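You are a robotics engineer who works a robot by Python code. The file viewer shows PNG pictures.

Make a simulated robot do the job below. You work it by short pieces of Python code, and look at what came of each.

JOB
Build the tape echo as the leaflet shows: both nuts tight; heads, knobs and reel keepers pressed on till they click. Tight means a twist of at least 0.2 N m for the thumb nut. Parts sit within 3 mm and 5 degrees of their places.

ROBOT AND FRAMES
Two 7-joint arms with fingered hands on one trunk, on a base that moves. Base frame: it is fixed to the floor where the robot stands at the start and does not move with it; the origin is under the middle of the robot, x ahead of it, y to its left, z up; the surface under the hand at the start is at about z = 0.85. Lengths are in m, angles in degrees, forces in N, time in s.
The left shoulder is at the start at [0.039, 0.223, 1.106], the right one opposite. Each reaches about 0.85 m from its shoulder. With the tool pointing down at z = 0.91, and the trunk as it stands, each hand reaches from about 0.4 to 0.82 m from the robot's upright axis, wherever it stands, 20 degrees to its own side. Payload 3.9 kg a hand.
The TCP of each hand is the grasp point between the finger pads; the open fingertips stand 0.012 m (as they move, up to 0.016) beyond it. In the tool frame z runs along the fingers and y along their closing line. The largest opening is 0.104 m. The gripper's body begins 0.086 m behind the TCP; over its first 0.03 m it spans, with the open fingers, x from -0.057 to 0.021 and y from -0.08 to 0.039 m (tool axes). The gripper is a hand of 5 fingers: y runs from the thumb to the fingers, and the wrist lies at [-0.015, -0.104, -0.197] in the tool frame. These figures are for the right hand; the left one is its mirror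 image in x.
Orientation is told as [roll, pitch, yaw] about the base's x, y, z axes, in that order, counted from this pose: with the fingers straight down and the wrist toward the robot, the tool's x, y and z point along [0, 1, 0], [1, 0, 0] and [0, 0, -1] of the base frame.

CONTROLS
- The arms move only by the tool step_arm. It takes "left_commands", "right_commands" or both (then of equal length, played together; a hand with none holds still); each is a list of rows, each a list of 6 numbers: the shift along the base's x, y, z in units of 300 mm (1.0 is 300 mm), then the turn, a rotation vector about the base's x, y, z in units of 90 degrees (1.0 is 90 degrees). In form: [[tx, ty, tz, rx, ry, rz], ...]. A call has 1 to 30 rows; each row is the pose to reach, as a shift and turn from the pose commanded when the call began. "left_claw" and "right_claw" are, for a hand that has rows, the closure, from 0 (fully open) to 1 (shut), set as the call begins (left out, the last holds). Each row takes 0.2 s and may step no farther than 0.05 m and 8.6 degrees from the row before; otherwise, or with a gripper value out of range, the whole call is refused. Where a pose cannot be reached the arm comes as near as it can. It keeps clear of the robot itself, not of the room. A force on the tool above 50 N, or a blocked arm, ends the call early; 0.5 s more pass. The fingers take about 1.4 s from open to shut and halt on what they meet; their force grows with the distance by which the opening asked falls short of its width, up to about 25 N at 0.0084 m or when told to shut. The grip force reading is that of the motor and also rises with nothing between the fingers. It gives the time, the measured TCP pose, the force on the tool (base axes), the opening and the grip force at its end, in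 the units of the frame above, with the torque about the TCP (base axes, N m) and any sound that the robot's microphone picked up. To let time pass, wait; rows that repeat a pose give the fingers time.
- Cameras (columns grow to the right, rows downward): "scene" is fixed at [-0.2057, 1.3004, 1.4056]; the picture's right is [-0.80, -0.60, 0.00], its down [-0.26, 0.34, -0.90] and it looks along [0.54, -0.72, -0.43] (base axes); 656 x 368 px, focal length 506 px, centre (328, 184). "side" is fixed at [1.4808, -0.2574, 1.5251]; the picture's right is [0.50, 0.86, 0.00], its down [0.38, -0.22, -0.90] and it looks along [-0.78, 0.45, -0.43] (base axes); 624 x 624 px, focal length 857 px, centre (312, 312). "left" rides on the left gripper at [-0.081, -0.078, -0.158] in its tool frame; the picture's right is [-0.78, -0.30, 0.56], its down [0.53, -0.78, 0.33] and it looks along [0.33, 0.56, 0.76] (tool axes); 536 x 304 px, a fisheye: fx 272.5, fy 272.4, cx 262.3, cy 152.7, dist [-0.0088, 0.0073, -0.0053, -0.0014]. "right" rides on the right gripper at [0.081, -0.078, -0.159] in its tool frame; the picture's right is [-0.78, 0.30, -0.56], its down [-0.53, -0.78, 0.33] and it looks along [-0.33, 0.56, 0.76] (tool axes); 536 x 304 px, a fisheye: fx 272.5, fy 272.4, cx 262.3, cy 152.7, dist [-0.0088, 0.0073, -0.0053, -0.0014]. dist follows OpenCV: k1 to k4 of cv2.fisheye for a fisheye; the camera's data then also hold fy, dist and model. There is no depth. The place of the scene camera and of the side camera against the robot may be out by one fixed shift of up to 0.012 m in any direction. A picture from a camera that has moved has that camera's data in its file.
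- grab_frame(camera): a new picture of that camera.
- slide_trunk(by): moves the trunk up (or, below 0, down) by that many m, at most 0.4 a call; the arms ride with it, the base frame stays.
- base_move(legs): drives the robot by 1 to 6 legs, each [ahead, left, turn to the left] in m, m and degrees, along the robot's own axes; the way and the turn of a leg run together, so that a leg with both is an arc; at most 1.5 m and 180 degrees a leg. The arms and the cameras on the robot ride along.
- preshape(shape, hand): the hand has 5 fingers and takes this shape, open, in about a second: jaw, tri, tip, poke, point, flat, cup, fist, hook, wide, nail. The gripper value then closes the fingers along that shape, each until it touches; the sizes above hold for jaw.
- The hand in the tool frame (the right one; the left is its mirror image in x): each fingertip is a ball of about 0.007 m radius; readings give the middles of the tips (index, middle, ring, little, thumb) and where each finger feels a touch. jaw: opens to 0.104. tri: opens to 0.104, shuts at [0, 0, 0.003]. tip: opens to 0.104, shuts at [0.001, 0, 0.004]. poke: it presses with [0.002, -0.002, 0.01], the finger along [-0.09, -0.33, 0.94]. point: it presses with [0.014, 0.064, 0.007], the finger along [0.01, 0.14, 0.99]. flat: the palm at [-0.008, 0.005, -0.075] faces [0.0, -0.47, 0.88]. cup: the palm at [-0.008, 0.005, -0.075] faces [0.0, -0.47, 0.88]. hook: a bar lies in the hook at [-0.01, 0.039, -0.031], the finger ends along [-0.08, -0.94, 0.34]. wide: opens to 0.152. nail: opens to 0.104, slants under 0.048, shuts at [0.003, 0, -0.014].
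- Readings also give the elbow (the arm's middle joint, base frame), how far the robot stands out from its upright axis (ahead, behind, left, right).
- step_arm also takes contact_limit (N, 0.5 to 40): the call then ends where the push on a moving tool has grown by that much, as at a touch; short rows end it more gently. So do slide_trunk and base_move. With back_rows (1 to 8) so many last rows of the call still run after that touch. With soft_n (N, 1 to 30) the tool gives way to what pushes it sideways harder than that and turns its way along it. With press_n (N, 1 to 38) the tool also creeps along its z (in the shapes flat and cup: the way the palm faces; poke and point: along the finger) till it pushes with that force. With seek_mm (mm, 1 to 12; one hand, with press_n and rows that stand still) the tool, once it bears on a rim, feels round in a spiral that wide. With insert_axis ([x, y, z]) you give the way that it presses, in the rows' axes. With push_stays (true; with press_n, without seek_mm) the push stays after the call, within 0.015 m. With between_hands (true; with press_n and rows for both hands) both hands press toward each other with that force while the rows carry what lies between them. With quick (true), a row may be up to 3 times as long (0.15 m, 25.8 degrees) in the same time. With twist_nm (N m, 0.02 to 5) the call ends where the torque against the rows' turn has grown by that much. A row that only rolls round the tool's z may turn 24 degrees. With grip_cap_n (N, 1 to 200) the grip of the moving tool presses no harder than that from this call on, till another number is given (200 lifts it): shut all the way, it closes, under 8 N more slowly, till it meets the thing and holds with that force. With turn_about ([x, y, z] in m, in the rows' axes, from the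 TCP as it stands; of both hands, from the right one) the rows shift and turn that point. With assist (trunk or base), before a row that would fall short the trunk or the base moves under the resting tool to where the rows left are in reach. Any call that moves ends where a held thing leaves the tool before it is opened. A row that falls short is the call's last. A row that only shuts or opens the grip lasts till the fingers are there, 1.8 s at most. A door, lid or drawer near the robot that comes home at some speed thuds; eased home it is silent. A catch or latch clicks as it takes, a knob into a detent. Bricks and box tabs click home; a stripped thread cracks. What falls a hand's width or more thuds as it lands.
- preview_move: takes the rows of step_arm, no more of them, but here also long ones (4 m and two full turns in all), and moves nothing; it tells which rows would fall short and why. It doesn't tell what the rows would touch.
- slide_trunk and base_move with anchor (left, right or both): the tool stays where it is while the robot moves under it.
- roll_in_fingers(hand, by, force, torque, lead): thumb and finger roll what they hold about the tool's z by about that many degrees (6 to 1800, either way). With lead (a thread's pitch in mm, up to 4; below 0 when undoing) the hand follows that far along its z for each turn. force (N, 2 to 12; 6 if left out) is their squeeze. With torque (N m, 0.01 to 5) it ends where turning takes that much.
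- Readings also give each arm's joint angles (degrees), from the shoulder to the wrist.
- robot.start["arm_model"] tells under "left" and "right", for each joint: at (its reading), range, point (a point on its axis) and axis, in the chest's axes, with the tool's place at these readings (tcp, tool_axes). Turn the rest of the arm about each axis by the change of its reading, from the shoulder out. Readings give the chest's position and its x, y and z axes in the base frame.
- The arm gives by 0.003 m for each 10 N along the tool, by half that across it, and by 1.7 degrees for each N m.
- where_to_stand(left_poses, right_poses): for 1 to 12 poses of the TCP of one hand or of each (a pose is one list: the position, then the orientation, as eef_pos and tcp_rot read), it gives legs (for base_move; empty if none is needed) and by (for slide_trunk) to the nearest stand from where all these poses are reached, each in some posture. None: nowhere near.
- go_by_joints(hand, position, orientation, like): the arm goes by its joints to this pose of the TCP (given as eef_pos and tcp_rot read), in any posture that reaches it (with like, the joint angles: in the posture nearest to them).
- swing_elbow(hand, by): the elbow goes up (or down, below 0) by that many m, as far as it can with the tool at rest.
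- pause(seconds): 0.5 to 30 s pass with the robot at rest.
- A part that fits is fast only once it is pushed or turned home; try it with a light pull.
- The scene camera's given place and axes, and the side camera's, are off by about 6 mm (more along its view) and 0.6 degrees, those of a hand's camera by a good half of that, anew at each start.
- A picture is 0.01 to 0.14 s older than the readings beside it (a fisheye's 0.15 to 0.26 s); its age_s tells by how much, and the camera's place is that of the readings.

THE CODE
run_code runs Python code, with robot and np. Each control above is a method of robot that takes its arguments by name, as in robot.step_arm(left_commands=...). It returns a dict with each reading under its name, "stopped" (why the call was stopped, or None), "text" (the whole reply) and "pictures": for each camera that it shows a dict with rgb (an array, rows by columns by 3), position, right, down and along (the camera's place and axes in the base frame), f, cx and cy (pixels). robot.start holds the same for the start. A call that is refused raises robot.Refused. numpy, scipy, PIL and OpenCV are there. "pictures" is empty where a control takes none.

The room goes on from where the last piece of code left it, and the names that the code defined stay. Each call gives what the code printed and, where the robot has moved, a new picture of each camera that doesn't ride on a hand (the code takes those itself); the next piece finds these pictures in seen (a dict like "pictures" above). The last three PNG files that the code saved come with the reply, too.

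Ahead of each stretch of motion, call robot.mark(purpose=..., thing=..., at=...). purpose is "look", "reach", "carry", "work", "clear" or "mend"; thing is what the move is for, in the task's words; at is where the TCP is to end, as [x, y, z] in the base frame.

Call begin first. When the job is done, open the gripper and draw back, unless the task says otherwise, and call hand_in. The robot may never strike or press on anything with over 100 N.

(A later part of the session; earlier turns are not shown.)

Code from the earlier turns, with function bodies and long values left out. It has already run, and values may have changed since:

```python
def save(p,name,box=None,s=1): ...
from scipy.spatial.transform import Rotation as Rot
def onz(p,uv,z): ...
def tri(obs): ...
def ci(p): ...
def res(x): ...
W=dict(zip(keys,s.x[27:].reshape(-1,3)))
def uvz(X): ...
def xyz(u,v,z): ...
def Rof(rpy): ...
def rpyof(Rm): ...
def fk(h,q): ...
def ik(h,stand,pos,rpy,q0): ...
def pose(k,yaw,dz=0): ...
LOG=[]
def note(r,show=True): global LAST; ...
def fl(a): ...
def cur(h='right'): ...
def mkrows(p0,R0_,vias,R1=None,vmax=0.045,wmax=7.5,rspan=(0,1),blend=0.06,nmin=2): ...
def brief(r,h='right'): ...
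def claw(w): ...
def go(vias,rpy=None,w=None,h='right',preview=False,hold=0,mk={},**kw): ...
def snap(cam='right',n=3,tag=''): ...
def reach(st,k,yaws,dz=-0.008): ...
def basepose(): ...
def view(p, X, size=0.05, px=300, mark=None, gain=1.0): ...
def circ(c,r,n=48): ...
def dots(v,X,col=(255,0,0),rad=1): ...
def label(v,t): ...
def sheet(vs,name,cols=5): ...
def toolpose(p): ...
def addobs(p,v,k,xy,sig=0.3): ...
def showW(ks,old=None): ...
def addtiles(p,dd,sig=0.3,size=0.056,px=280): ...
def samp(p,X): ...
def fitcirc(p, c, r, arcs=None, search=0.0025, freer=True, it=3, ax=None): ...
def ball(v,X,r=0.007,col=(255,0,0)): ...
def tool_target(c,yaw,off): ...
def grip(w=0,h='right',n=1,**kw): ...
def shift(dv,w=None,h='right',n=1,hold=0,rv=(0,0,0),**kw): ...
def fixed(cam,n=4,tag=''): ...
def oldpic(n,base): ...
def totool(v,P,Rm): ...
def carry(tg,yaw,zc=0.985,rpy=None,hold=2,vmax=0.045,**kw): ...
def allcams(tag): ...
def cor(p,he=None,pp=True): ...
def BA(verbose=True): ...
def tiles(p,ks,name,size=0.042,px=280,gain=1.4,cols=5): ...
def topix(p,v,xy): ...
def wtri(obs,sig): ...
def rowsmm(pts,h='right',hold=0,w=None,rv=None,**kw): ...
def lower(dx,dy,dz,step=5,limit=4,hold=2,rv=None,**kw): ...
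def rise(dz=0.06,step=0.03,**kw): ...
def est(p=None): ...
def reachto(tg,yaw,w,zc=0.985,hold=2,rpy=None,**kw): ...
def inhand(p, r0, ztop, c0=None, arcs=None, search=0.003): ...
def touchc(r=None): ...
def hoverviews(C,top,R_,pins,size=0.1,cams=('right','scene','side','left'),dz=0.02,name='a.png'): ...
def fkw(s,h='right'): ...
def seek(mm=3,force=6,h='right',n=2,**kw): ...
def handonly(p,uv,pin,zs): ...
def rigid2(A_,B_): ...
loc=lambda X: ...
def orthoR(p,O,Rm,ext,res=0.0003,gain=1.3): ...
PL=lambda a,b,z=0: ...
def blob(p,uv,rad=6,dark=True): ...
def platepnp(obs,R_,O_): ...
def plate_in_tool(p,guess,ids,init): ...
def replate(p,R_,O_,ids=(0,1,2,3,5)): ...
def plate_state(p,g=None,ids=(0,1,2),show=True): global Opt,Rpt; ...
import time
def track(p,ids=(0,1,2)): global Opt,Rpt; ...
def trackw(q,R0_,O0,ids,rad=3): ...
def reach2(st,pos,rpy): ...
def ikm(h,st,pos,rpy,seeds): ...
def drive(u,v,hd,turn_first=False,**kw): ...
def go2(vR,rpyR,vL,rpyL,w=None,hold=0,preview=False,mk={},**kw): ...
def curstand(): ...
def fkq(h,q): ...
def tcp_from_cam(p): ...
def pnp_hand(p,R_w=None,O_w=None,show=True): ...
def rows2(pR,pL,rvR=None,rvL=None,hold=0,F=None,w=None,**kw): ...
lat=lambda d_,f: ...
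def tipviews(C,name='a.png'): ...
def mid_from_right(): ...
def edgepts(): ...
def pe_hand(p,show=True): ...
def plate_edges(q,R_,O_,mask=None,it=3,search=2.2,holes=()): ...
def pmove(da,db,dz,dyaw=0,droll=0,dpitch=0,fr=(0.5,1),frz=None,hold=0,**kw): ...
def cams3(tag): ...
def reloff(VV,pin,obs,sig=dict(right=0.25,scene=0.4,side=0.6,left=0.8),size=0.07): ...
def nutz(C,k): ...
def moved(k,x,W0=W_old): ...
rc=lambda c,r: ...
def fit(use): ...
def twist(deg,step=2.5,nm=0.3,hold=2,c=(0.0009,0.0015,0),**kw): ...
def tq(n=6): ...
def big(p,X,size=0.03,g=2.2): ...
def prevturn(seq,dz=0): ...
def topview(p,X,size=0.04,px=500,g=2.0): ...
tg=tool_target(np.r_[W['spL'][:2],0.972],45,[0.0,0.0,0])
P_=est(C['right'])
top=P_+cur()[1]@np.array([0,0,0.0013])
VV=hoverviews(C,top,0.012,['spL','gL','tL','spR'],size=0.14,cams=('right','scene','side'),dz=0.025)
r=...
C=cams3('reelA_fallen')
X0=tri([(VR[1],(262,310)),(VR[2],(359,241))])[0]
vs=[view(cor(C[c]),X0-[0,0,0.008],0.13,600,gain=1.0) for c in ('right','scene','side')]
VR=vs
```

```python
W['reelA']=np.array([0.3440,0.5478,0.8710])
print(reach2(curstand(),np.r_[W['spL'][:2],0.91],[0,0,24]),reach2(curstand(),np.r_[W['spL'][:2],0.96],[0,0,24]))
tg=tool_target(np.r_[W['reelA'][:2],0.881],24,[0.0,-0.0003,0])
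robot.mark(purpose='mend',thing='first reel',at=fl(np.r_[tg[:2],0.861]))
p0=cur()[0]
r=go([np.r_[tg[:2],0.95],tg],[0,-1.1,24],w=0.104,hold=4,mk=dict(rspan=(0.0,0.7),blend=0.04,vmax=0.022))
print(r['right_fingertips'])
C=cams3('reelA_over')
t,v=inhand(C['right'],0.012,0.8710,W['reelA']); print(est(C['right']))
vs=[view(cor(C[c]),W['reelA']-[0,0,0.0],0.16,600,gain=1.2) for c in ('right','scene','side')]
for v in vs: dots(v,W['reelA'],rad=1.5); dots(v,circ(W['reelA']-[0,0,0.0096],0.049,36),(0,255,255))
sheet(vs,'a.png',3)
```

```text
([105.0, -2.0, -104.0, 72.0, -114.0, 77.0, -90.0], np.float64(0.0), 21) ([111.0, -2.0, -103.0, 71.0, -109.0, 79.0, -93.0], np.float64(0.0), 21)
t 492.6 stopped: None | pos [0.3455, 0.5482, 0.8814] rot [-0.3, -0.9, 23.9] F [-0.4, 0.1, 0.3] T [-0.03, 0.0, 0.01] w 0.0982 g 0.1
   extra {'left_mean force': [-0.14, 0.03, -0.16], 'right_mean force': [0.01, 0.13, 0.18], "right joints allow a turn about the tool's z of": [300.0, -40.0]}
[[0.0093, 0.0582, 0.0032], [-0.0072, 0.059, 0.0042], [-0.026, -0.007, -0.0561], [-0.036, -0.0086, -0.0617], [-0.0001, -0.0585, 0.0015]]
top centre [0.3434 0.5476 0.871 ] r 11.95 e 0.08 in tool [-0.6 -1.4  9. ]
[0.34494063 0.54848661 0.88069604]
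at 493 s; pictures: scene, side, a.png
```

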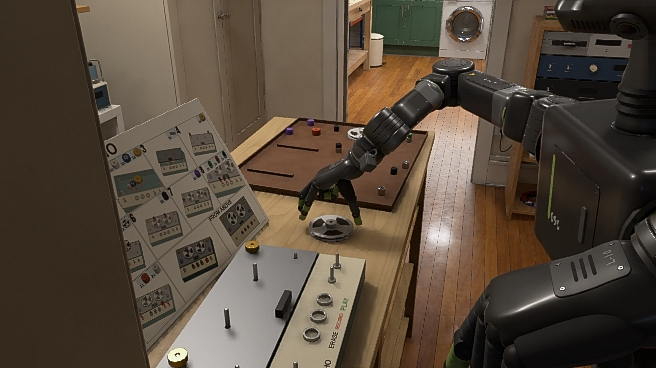

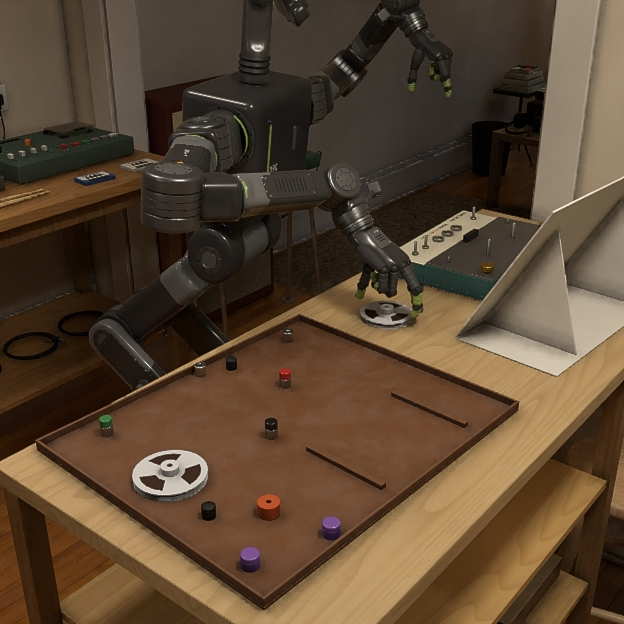

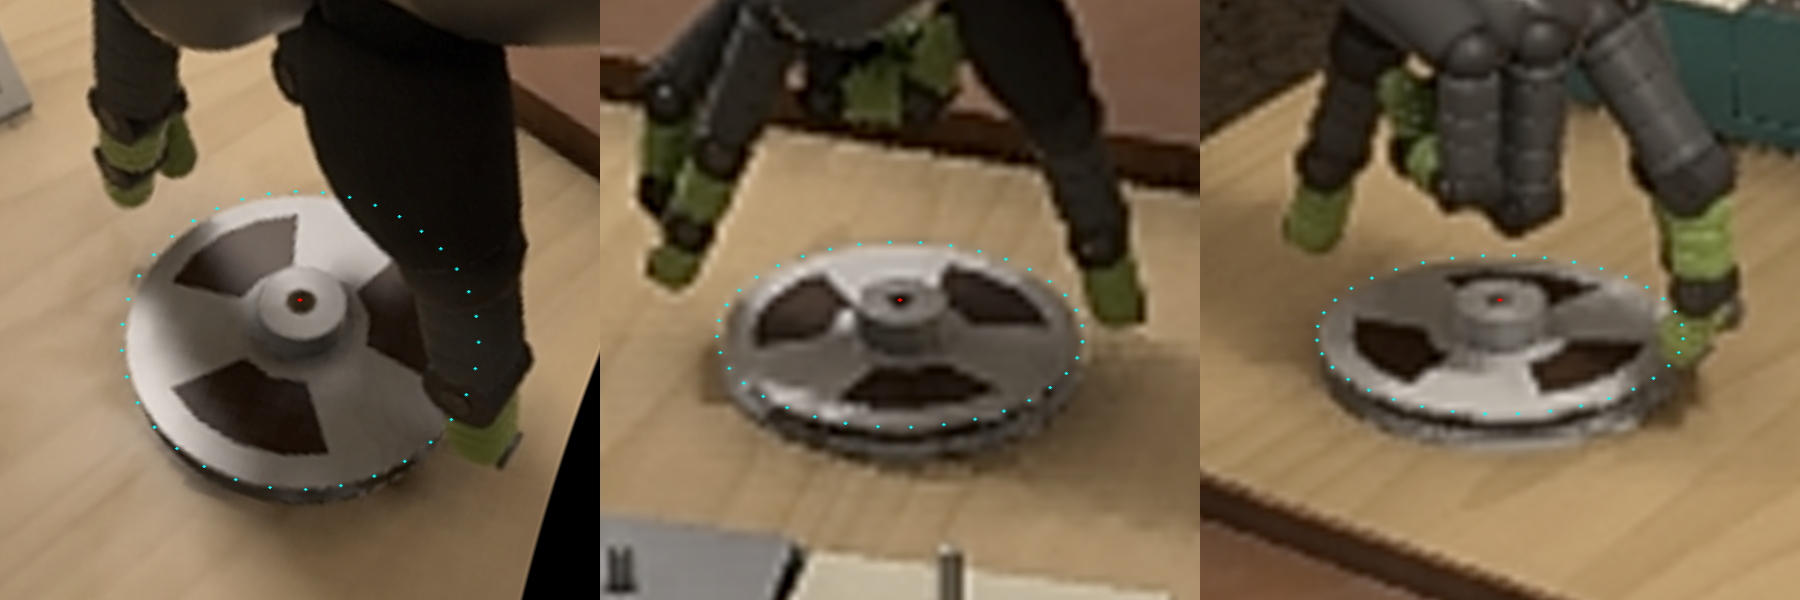

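```python
d=Rof([0,0,24])@np.array([-0.9,-1.1,0])
r=rowsmm([[d[0],d[1],-5],[d[0],d[1],-10],[d[0],d[1],-14],[d[0],d[1],-17],[d[0],d[1],-19],[d[0],d[1],-20.5]],hold=2,contact_limit=2.5)
print(r['right_fingertips'],r.get('right_touch'),est())
```

```text
t 494.4 stopped: None | pos [0.3455, 0.5483, 0.8621] rot [-0.3, -0.9, 23.9] F [-0.2, -0.8, 0.3] T [-0.02, 0.0, -0.03] w 0.0982 g 0.0
   extra {'left_mean force': [0.13, -0.14, -0.37], 'right_mean force': [0.38, 0.04, -0.29], "right joints allow a turn about the tool's z of": [300.0, -40.0]}
   moved [  0.    0.1 -19.3]
[[0.0093, 0.0582, 0.0032], [-0.0072, 0.059, 0.0042], [-0.026, -0.007, -0.0561], [-0.036, -0.0086, -0.0617], [-0.0001, -0.0585, 0.0015]] None [0.34535361 0.54844533 0.86130653]
at 494 s; pictures: scene, side
```

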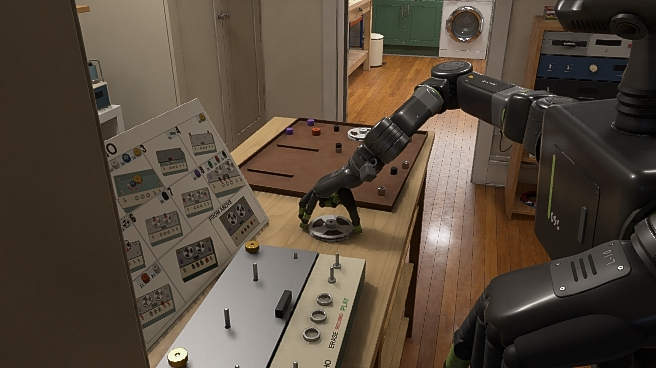

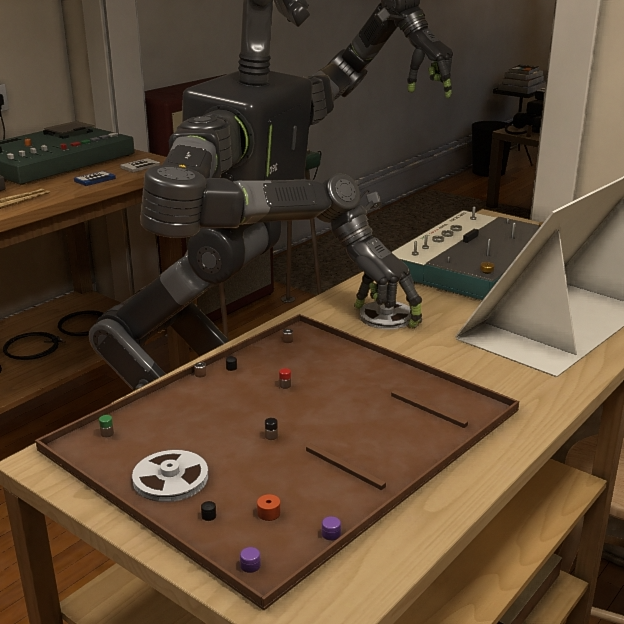

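```python
r=rowsmm([[-0.6,-0.6,-2.2]],hold=2)
print(r['right_fingertips'],r.get('right_touch'),est())
```

```text
t 495.2 stopped: None | pos [0.344, 0.547, 0.8602] rot [0.0, -1.1, 23.9] F [-0.3, 0.5, 2.4] T [0.04, -0.07, 0.04] w 0.0982 g 0.0
   extra {'left_mean force': [-0.17, 0.17, 0.1], 'right_mean force': [0.0, 0.28, 2.52], 'right_touch': [None, [-0.011, 0.0629, 0.0117], None, None, [0.0005, -0.0598, 0.0087]], "right joints allow a turn about the tool's z of": [300.0, -40.0]}
   moved [-1.5 -1.3 -1.9]
[[0.0093, 0.0582, 0.0032], [-0.0082, 0.0609, 0.0041], [-0.026, -0.007, -0.0561], [-0.036, -0.0086, -0.0617], [-0.0001, -0.0585, 0.0015]] [None, [-0.011, 0.0629, 0.0117], None, None, [0.0005, -0.0598, 0.0087]] [0.34398428 0.54732678 0.85960279]
at 495 s; pictures: scene, side
```

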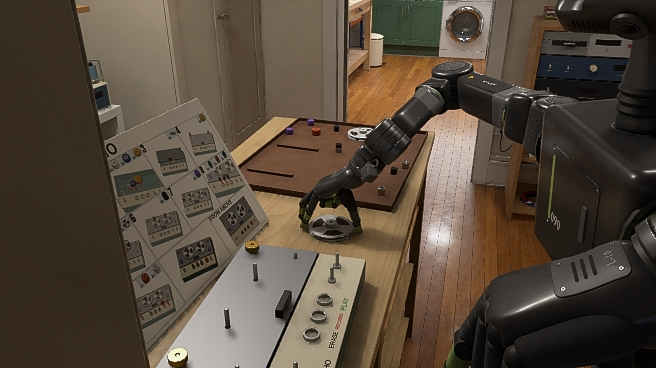

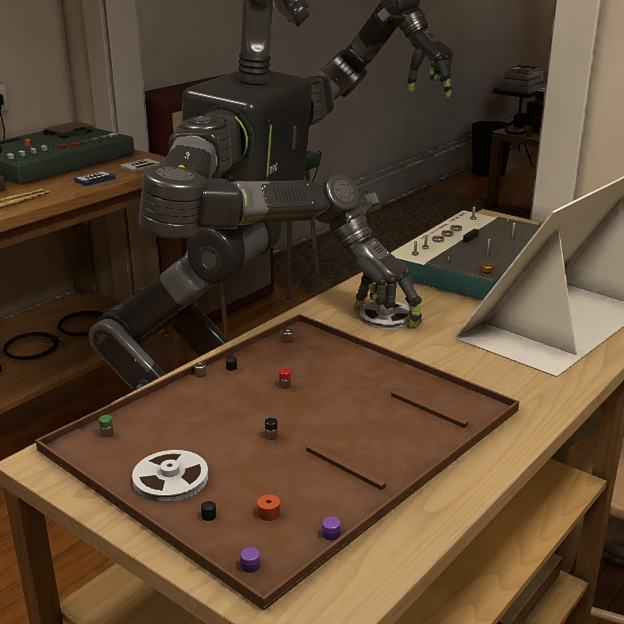

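```python
r=rowsmm([[0,0,0]],hold=6,w=0,grip_cap_n=6)
print(r['right_fingertips'],r.get('right_touch'))
C=cams3('reelA_rim')
t,v=inhand(C['right'],0.012,0.8710,W['reelA']); print(est(C['right']))
vs=[view(cor(C[c]),W['reelA']-[0,0,0.008],0.15,600,gain=1.2) for c in ('right','scene','side')]
sheet(vs,'a.png',3)
```

```text
t 497.2 stopped: None | pos [0.345, 0.5476, 0.8603] rot [0.1, -0.9, 23.9] F [-0.7, -0.5, 5.1] T [0.01, 0.02, 0.02] w 0.0867 g 5.7
   extra {'left_mean force': [-0.19, 0.09, 0.1], 'right_mean force': [0.01, 0.02, 4.31], 'right_touch': [[0.0095, 0.0467, 0.0018], [-0.0104, 0.0521, 0.008], None, None, [0.0013, -0.0506, 0.0037]], "right joints allow a turn about the tool's z of": [300.0, -40.0]}
   moved [1.  0.6 0.1]
[[0.0093, 0.0519, 0.004], [-0.0088, 0.0542, 0.0034], [-0.0249, -0.0062, -0.0642], [-0.0356, -0.008, -0.0695], [-0.0005, -0.0515, 0.0033]] [[0.0095, 0.0467, 0.0018], [-0.0104, 0.0521, 0.008], None, None, [0.0013, -0.0506, 0.0037]]
top centre [0.3454 0.5458 0.871 ] r 11.95 e 0.06 in tool [ -0.3   1.5 -11. ]
[0.34447463 0.54653573 0.86012379]
at 497 s; pictures: scene, side, a.png
```

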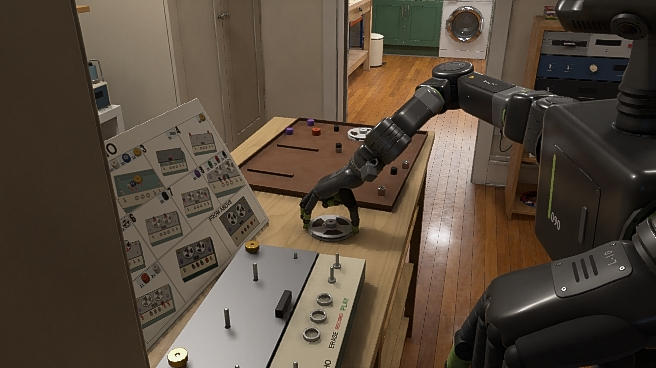

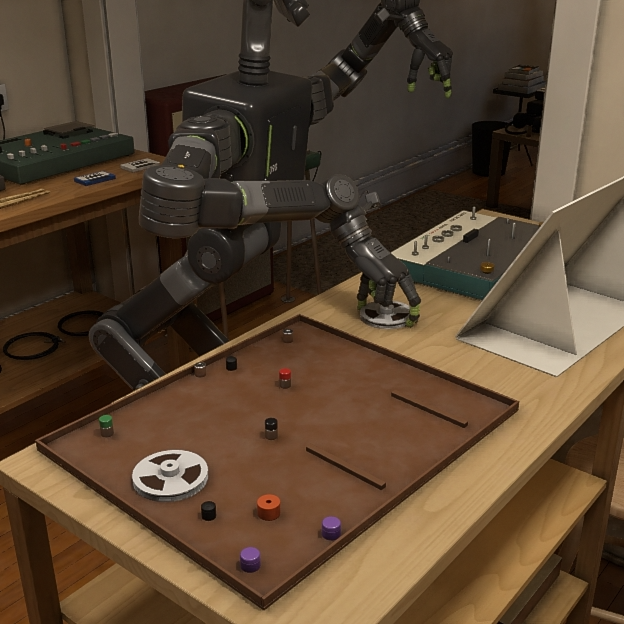

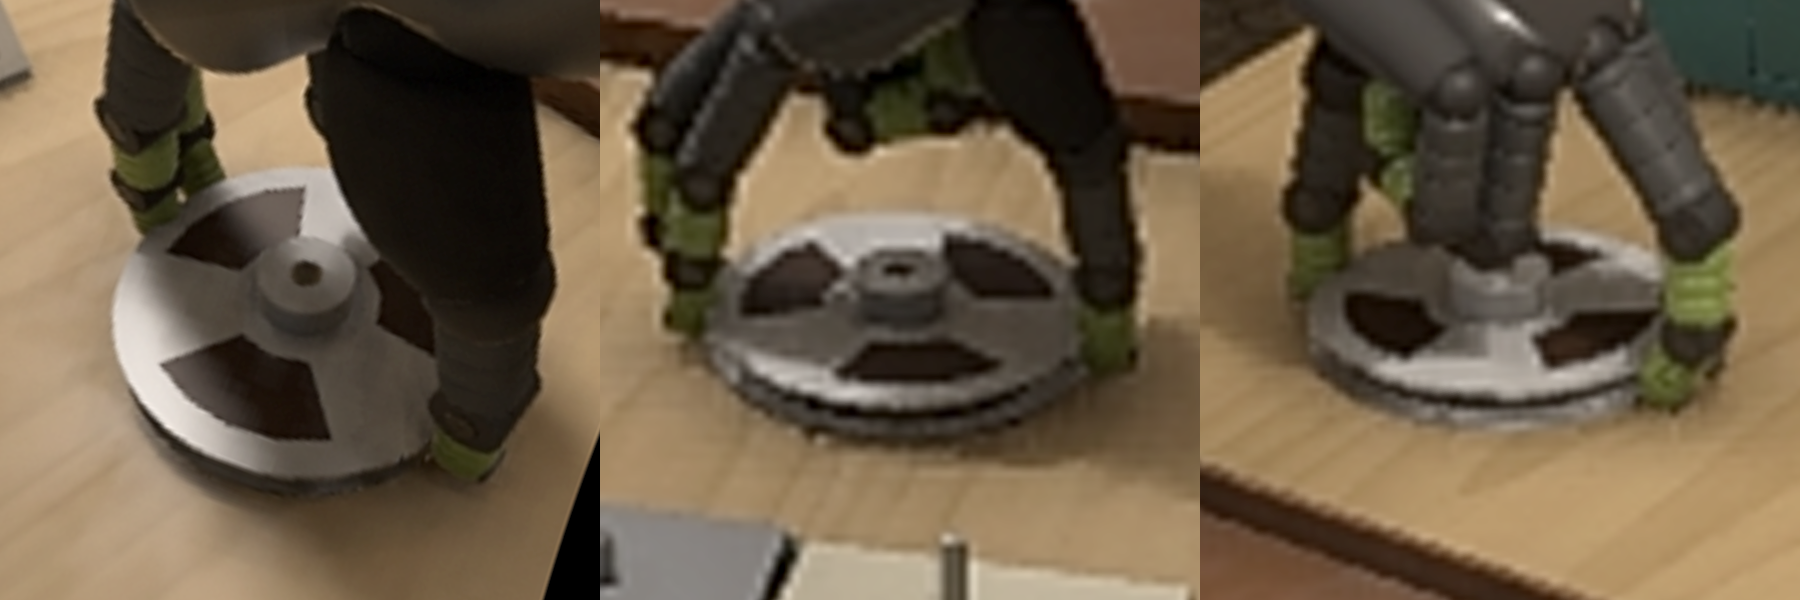

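```python
r=rowsmm([[0,0,1.5],[0,0,4],[0,0,8]],hold=4)
print(r['right_fingertips'],r.get('right_touch'))
C=cams3('reelA_lift')
P_=est(C['right'])
t,v=inhand(C['right'],0.012,P_[2]+0.0105,P_); print(P_)
vs=[view(cor(C[c]),P_+[0,0,0.002],0.15,600,gain=1.2) for c in ('right','scene','side')]
for v in vs: dots(v,circ(P_+[0,0,0.001],0.0487,36),(0,255,255))
sheet(vs,'a.png',3)
```

```text
t 498.8 stopped: None | pos [0.3446, 0.5473, 0.8661] rot [0.1, -0.9, 23.9] F [0.2, 0.1, -0.2] T [0.0, 0.03, 0.01] w 0.0856 g 5.9
   extra {'left_mean force': [0.16, 0.15, -0.16], 'right_mean force': [-0.05, 0.09, -0.6], 'right_touch': [[0.0085, 0.0467, 0.0009], [-0.0071, 0.0482, 0.0028], None, None, [0.0006, -0.0451, 0.0006]], "right joints allow a turn about the tool's z of": [300.0, -40.0]}
   moved [-0.4 -0.3  5.8]
[[0.0093, 0.0519, 0.004], [-0.0086, 0.0521, 0.0034], [-0.0247, -0.0043, -0.0648], [-0.037, -0.0061, -0.0715], [-0.0005, -0.0507, 0.003]] [[0.0085, 0.0467, 0.0009], [-0.0071, 0.0482, 0.0028], None, None, [0.0006, -0.0451, 0.0006]]
top centre [0.3465 0.5476 0.8764] r 11.98 e 0.08 in tool [ -0.5   1.8 -10.7]
[0.34467889 0.54734907 0.86588609]
at 499 s; pictures: scene, side, a.png
```

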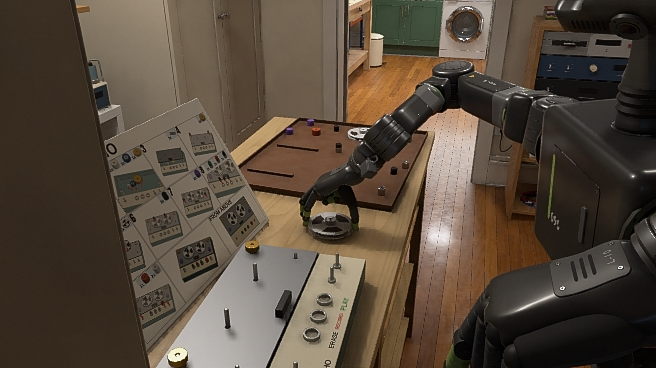

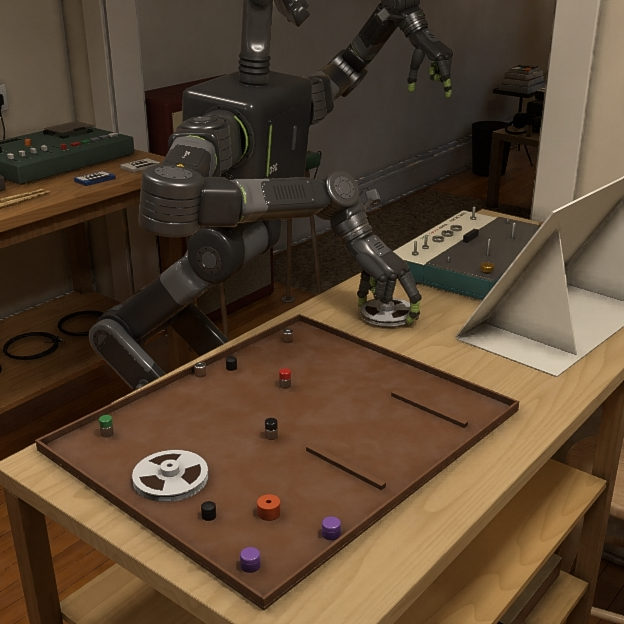

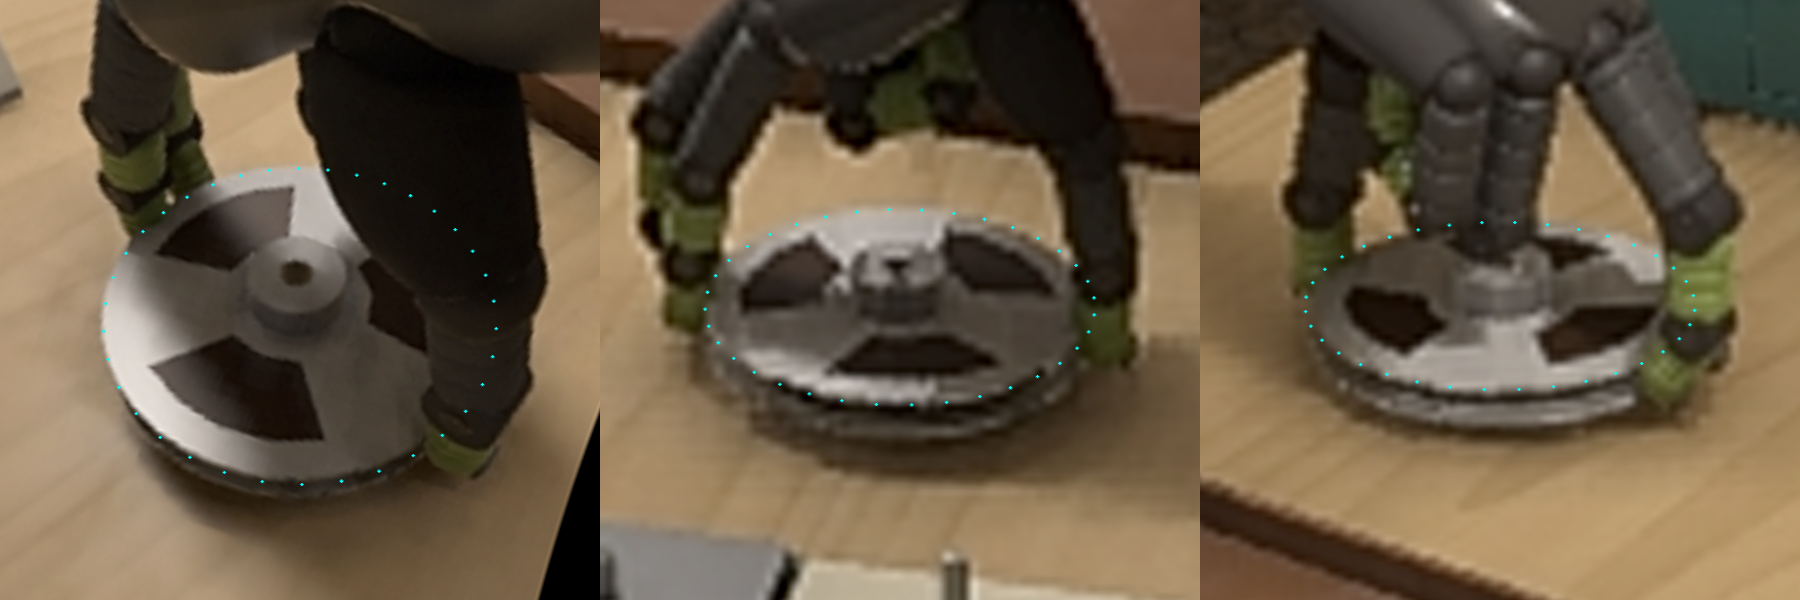

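```python
offR=np.array([-0.0004,0.0016,-0.0108])
tg=tool_target(np.r_[W['spL'][:2],0.9695],24,offR); print(tg)
robot.mark(purpose='carry',thing='first reel',at=fl(np.r_[tg[:2],0.910]))
p0=cur()[0]
r=go([p0+np.r_[xyz(0.0,0.03,0)[:2],0.11],np.r_[tg[:2],0.976],tg],[0,-1.0,24],hold=4,mk=dict(rspan=(0.1,0.8),blend=0.06,vmax=0.035))
print(r['right_joint angles'],r.get('right_touch'))
C=cams3('reelA_hover')
P_=est(C['right']); top=P_+cur()[1]@offR; print(P_,top)
VV=hoverviews(C,top,0.012,['spL','gL','tL','spR'],size=0.14,cams=('right','scene','side'),dz=0.025)
for v in VV.values(): dots(v,circ(top-[0,0,0.0096],0.049,48),(255,255,0)); dots(v,np.r_[W['spL'][:2],0.899],(0,255,255),1.5)
sheet(list(VV.values()),'a.png',2)
```

```text
[0.24850308 0.92327553 0.9587    ]
t 503.8 stopped: None | pos [0.2497, 0.9232, 0.9594] rot [-0.1, -1.1, 23.8] F [-0.7, 0.4, -0.9] T [0.0, -0.04, 0.01] w 0.0874 g 6.8
   extra {'left_mean force': [-0.02, 0.07, 0.16], 'right_mean force': [-0.13, -0.02, -0.55], 'right_touch': [[0.0083, 0.0469, 0.0026], [-0.0063, 0.0494, 0.0027], None, None, [0.0012, -0.0449, 0.0014]], "right joints allow a turn about the tool's z of": [50.0, -60.0]}
[105.5, 0.1, -94.4, 73.5, -117.5, 85.3, -93.5] [[0.0083, 0.0469, 0.0026], [-0.0063, 0.0494, 0.0027], None, None, [0.0012, -0.0449, 0.0014]]
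[0.24887846 0.92305326 0.95878073] [0.25030622 0.9232664  0.96961014]
at 504 s; pictures: scene, side, a.png
```

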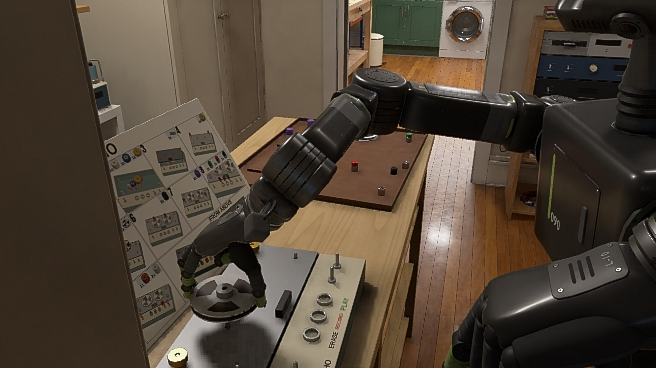

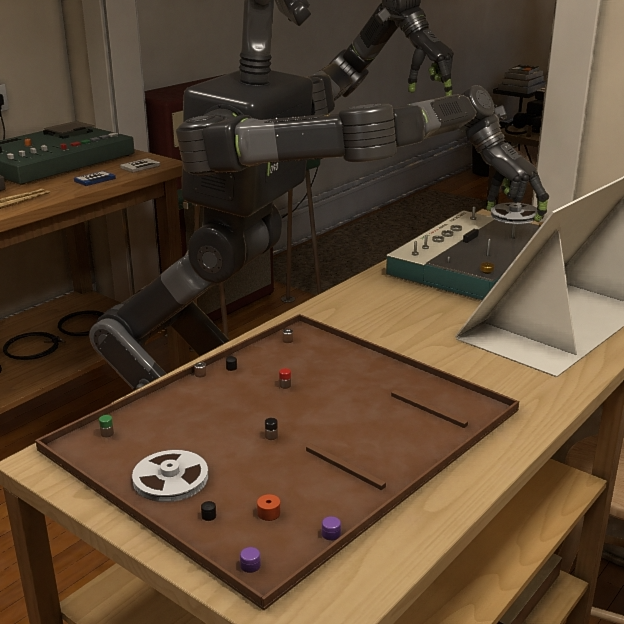

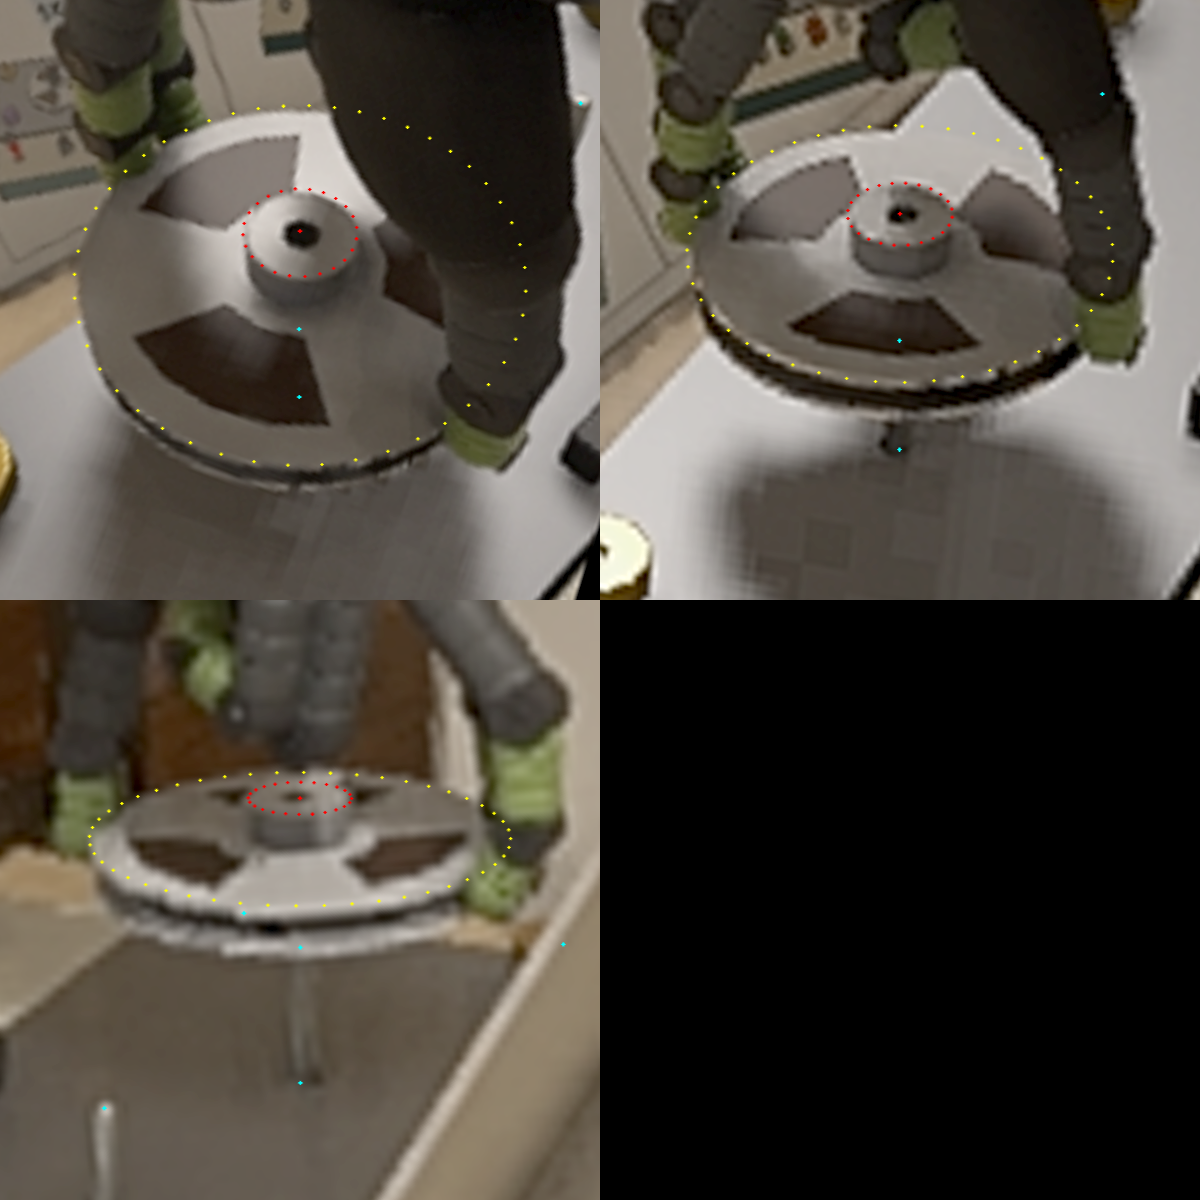

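```python
vs=[]
for c in ('scene','side'):
    for X in (top,np.r_[W['spL'][:2],0.905]):
        v=view(cor(C[c]),X,0.04,400,gain=1.5); dots(v,[X,np.r_[W['spL'][:2],0.899],np.r_[W['spL'][:2],0.92]],rad=1.5); vs.append(v)
vs+=tiles(C['right'],['tL','gL','spR','sK'],None,size=0.04,px=400)
sheet(vs,'a.png',4); VZ=vs
for v in vs[:4]: print(v['right'])
```

```text
[-0.62558776 -0.7801538   0.        ]
[-0.62543223 -0.7802785   0.        ]
[ 0.69418636  0.71979532 -0.        ]
[ 0.69422342  0.71975957 -0.        ]
at 504 s; pictures: a.png
```

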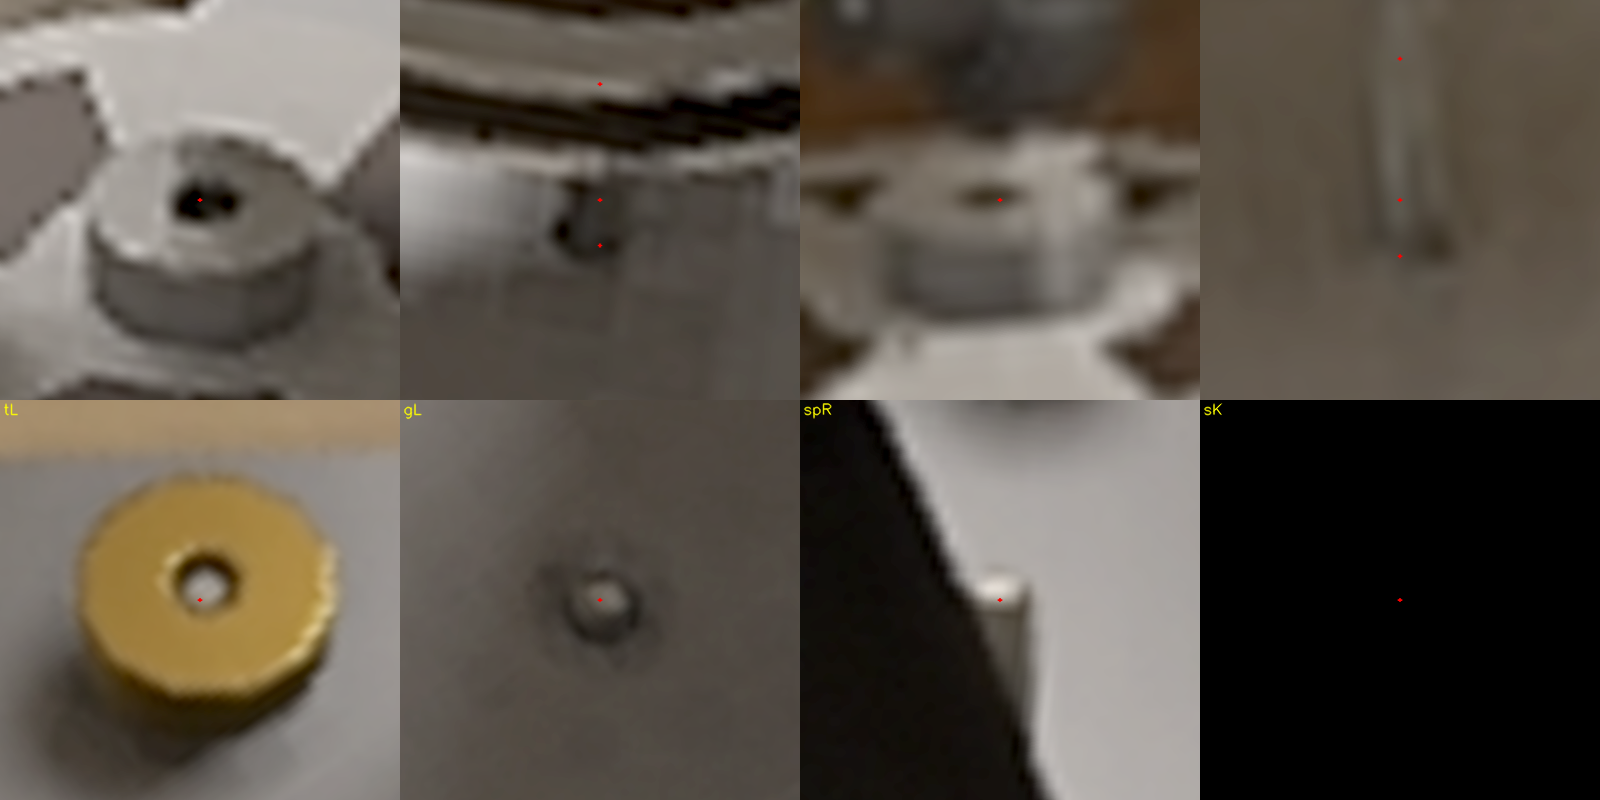

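```python
rvp=Rot.from_euler('z',24,degrees=True).apply([0,0.5,0])
r=lower(0.3,0.9,48.0,step=5,limit=3,hold=2,rv=rvp)
print(r.get('right_touch'),est())
C=cams3('reelA_low')
vs=[view(cor(C[c]),np.r_[W['spL'][:2],0.915],0.15,600,gain=1.3) for c in ('right','scene','side')]
for v in vs: dots(v,circ(np.r_[W['spL'][:2],0.911],0.0487,36),(0,255,255)); dots(v,W['spL'],rad=1.5)
sheet(vs,'a.png',3)
```

```text
t 506.4 stopped: None | pos [0.2492, 0.9233, 0.9115] rot [-0.3, -0.6, 23.8] F [0.3, 0.4, 1.7] T [0.02, -0.05, 0.0] w 0.0857 g 5.6
   extra {'left_mean force': [0.36, 0.07, -0.12], 'right_mean force': [0.88, 0.17, 0.39], 'right_touch': [[0.0081, 0.0469, 0.002], [-0.0081, 0.0514, 0.0069], None, None, [0.0005, -0.0463, 0.0022]], "right joints allow a turn about the tool's z of": [50.0, -60.0]}
   moved [ -0.5   0.1 -47.9]
[[0.0081, 0.0469, 0.002], [-0.0081, 0.0514, 0.0069], None, None, [0.0005, -0.0463, 0.0022]] [0.24892677 0.92262284 0.91076643]
at 506 s; pictures: scene, side, a.png
```

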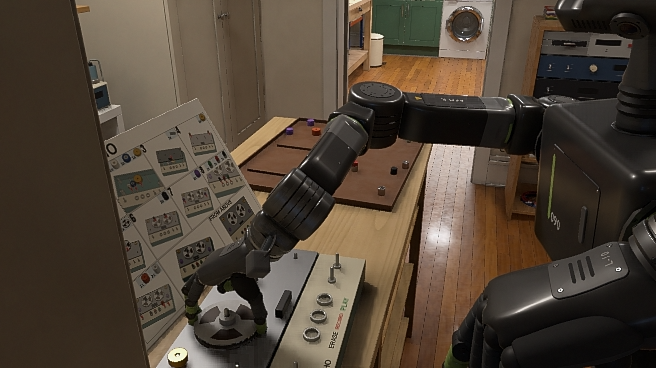

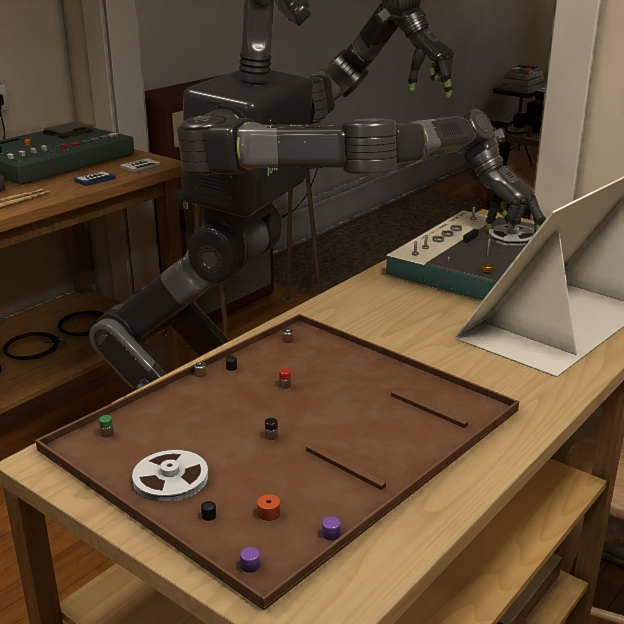

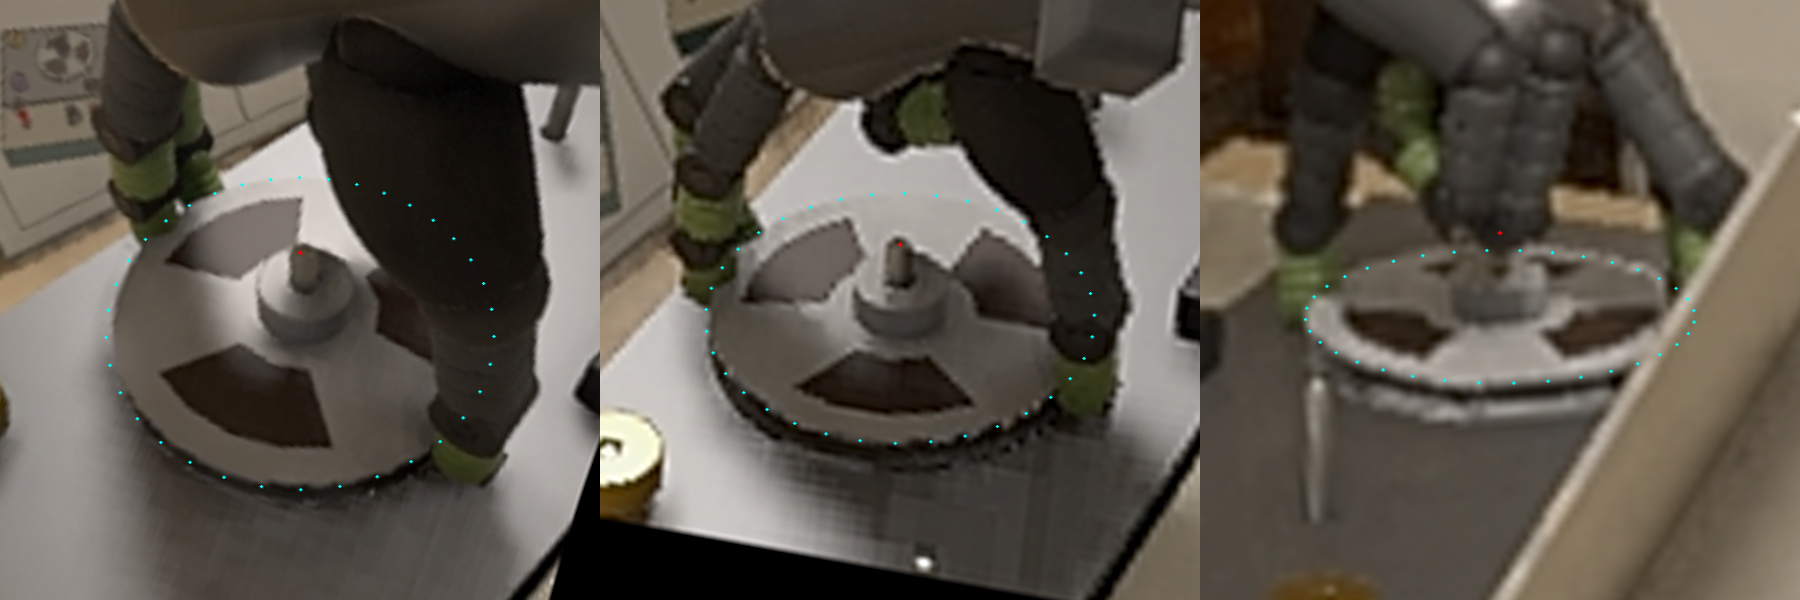

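```python
p=cur()[0]
robot.mark(purpose='clear',thing='first reel',at=fl(p+[0,0,0.06]))
r=rowsmm([[0,0,0],[0,0,0],[0,0,0.5],[0,0,8],[0,0,30],[0,0,62]],w=0.104)
C=cams3('reelA_done')
sd=cor(C['side'])
for uv in [(38,443),(265,598),(516,404),(300,318)]: print(np.round(uvz(onz(sd,uv,0.864)),3))
print(uvz(W['reelB']),uvz(W['keepB']))
for yaw in (-45,-35,-25,-15): print(yaw,reach2(curstand(),W['reelB'],[0,0,yaw]))
vs=[view(cor(C[c]),np.r_[W['spL'][:2],0.915],0.15,600,gain=1.3) for c in ('right','scene','side')]
for v in vs: dots(v,circ(np.r_[W['spL'][:2],0.911],0.0487,36),(0,255,255)); dots(v,W['spL'],rad=1.5)
sheet(vs,'a.png',3)
```

```text
t 509.0 stopped: None | pos [0.2468, 0.923, 0.9743] rot [-0.3, -0.6, 23.8] F [0.7, -0.1, 0.0] T [-0.03, 0.0, 0.02] w 0.0994 g 0.1
   extra {"right joints allow a turn about the tool's z of": [50.0, -60.0]}
   moved [-2.4 -0.3 62.8]
[ 0.391 -0.247  0.864]
[ 0.822 -0.259  0.864]
[0.841 0.259 0.864]
[0.413 0.273 0.864]
[ 0.57719559 -0.17533862  0.8756115 ] [ 0.67056307 -0.19721632  0.86999012]
-45 ([83.0, 82.0, -82.0, 43.0, -115.0, 59.0, -131.0], np.float64(0.0), 41)
-35 ([78.0, 84.0, -76.0, 43.0, -109.0, 54.0, -143.0], np.float64(0.0), 29)
-25 ([74.0, 85.0, -73.0, 42.0, -101.0, 51.0, -158.0], np.float64(0.0), 14)
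-15 ([93.0, 87.0, -97.0, 43.0, -90.0, 46.0, -170.0], np.float64(6.7), 2)
at 509 s; pictures: scene, side, a.png
```

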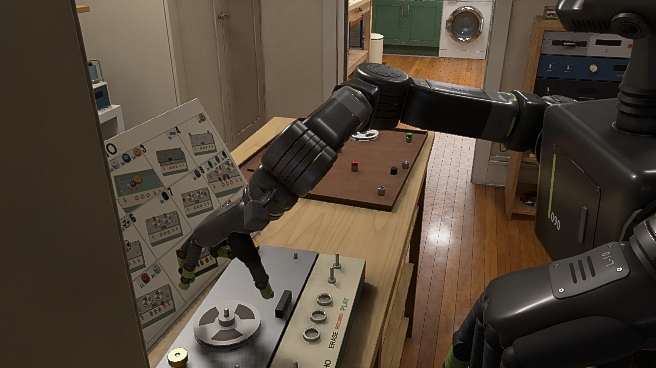

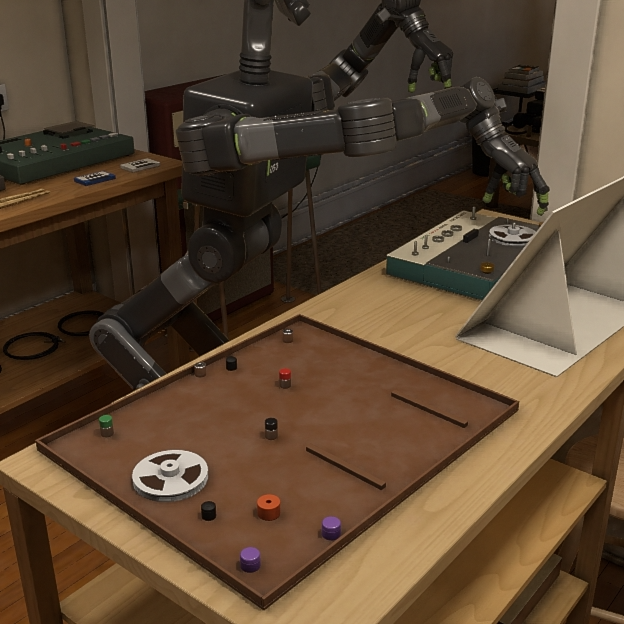

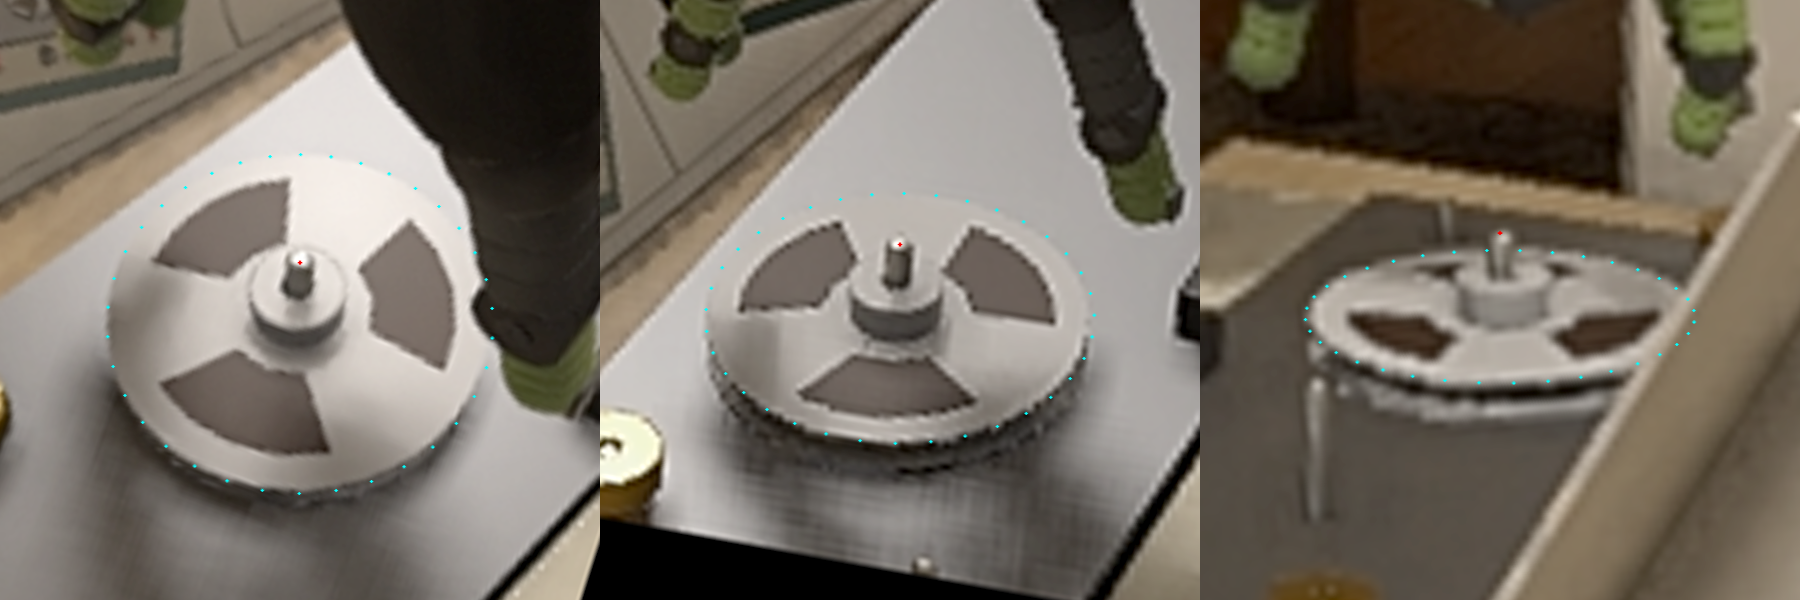

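```python
tg=tool_target(np.r_[W['reelB'][:2],0.8855],-32,[0.0003,0.0,0])
robot.mark(purpose='reach',thing='second reel',at=fl(np.r_[tg[:2],0.865]))
r=reachto(tg,-32,0.104,zc=0.975,hold=4,rpy=[0,-1.1,-32]); print(r['right_joint angles'])
C=cams3('reelB_over')
t,v=inhand(C['right'],0.012,0.8756,W['reelB']); print(est(C['right']))
vs=[view(cor(C[c]),W['reelB'],0.16,600,gain=1.2) for c in ('right','scene','side')]
for v in vs: dots(v,W['reelB'],rad=1.5); dots(v,circ(W['reelB']-[0,0,0.0096],0.049,36),(0,255,255))
sheet(vs,'a.png',3)
```

```text
t 515.8 stopped: None | pos [0.6044, 0.0318, 0.8841] rot [0.0, -1.2, -31.7] F [-0.2, -0.2, 0.2] T [0.0, -0.01, 0.02] w 0.0994 g 0.0
   extra {'left_mean force': [0.05, 0.09, -0.23], 'right_mean force': [-0.1, -0.16, 0.0], "right joints allow a turn about the tool's z of": [40.0, -10.0]}
[90.8, 85.1, -91.6, 44.1, -105.8, 51.7, -146.5]
top centre [0.6041 0.0335 0.8756] r 12.02 e 0.06 in tool [ 0.8 -0.6  7.2]
[0.60424193 0.03219837 0.88346985]
at 516 s; pictures: scene, side, a.png
```

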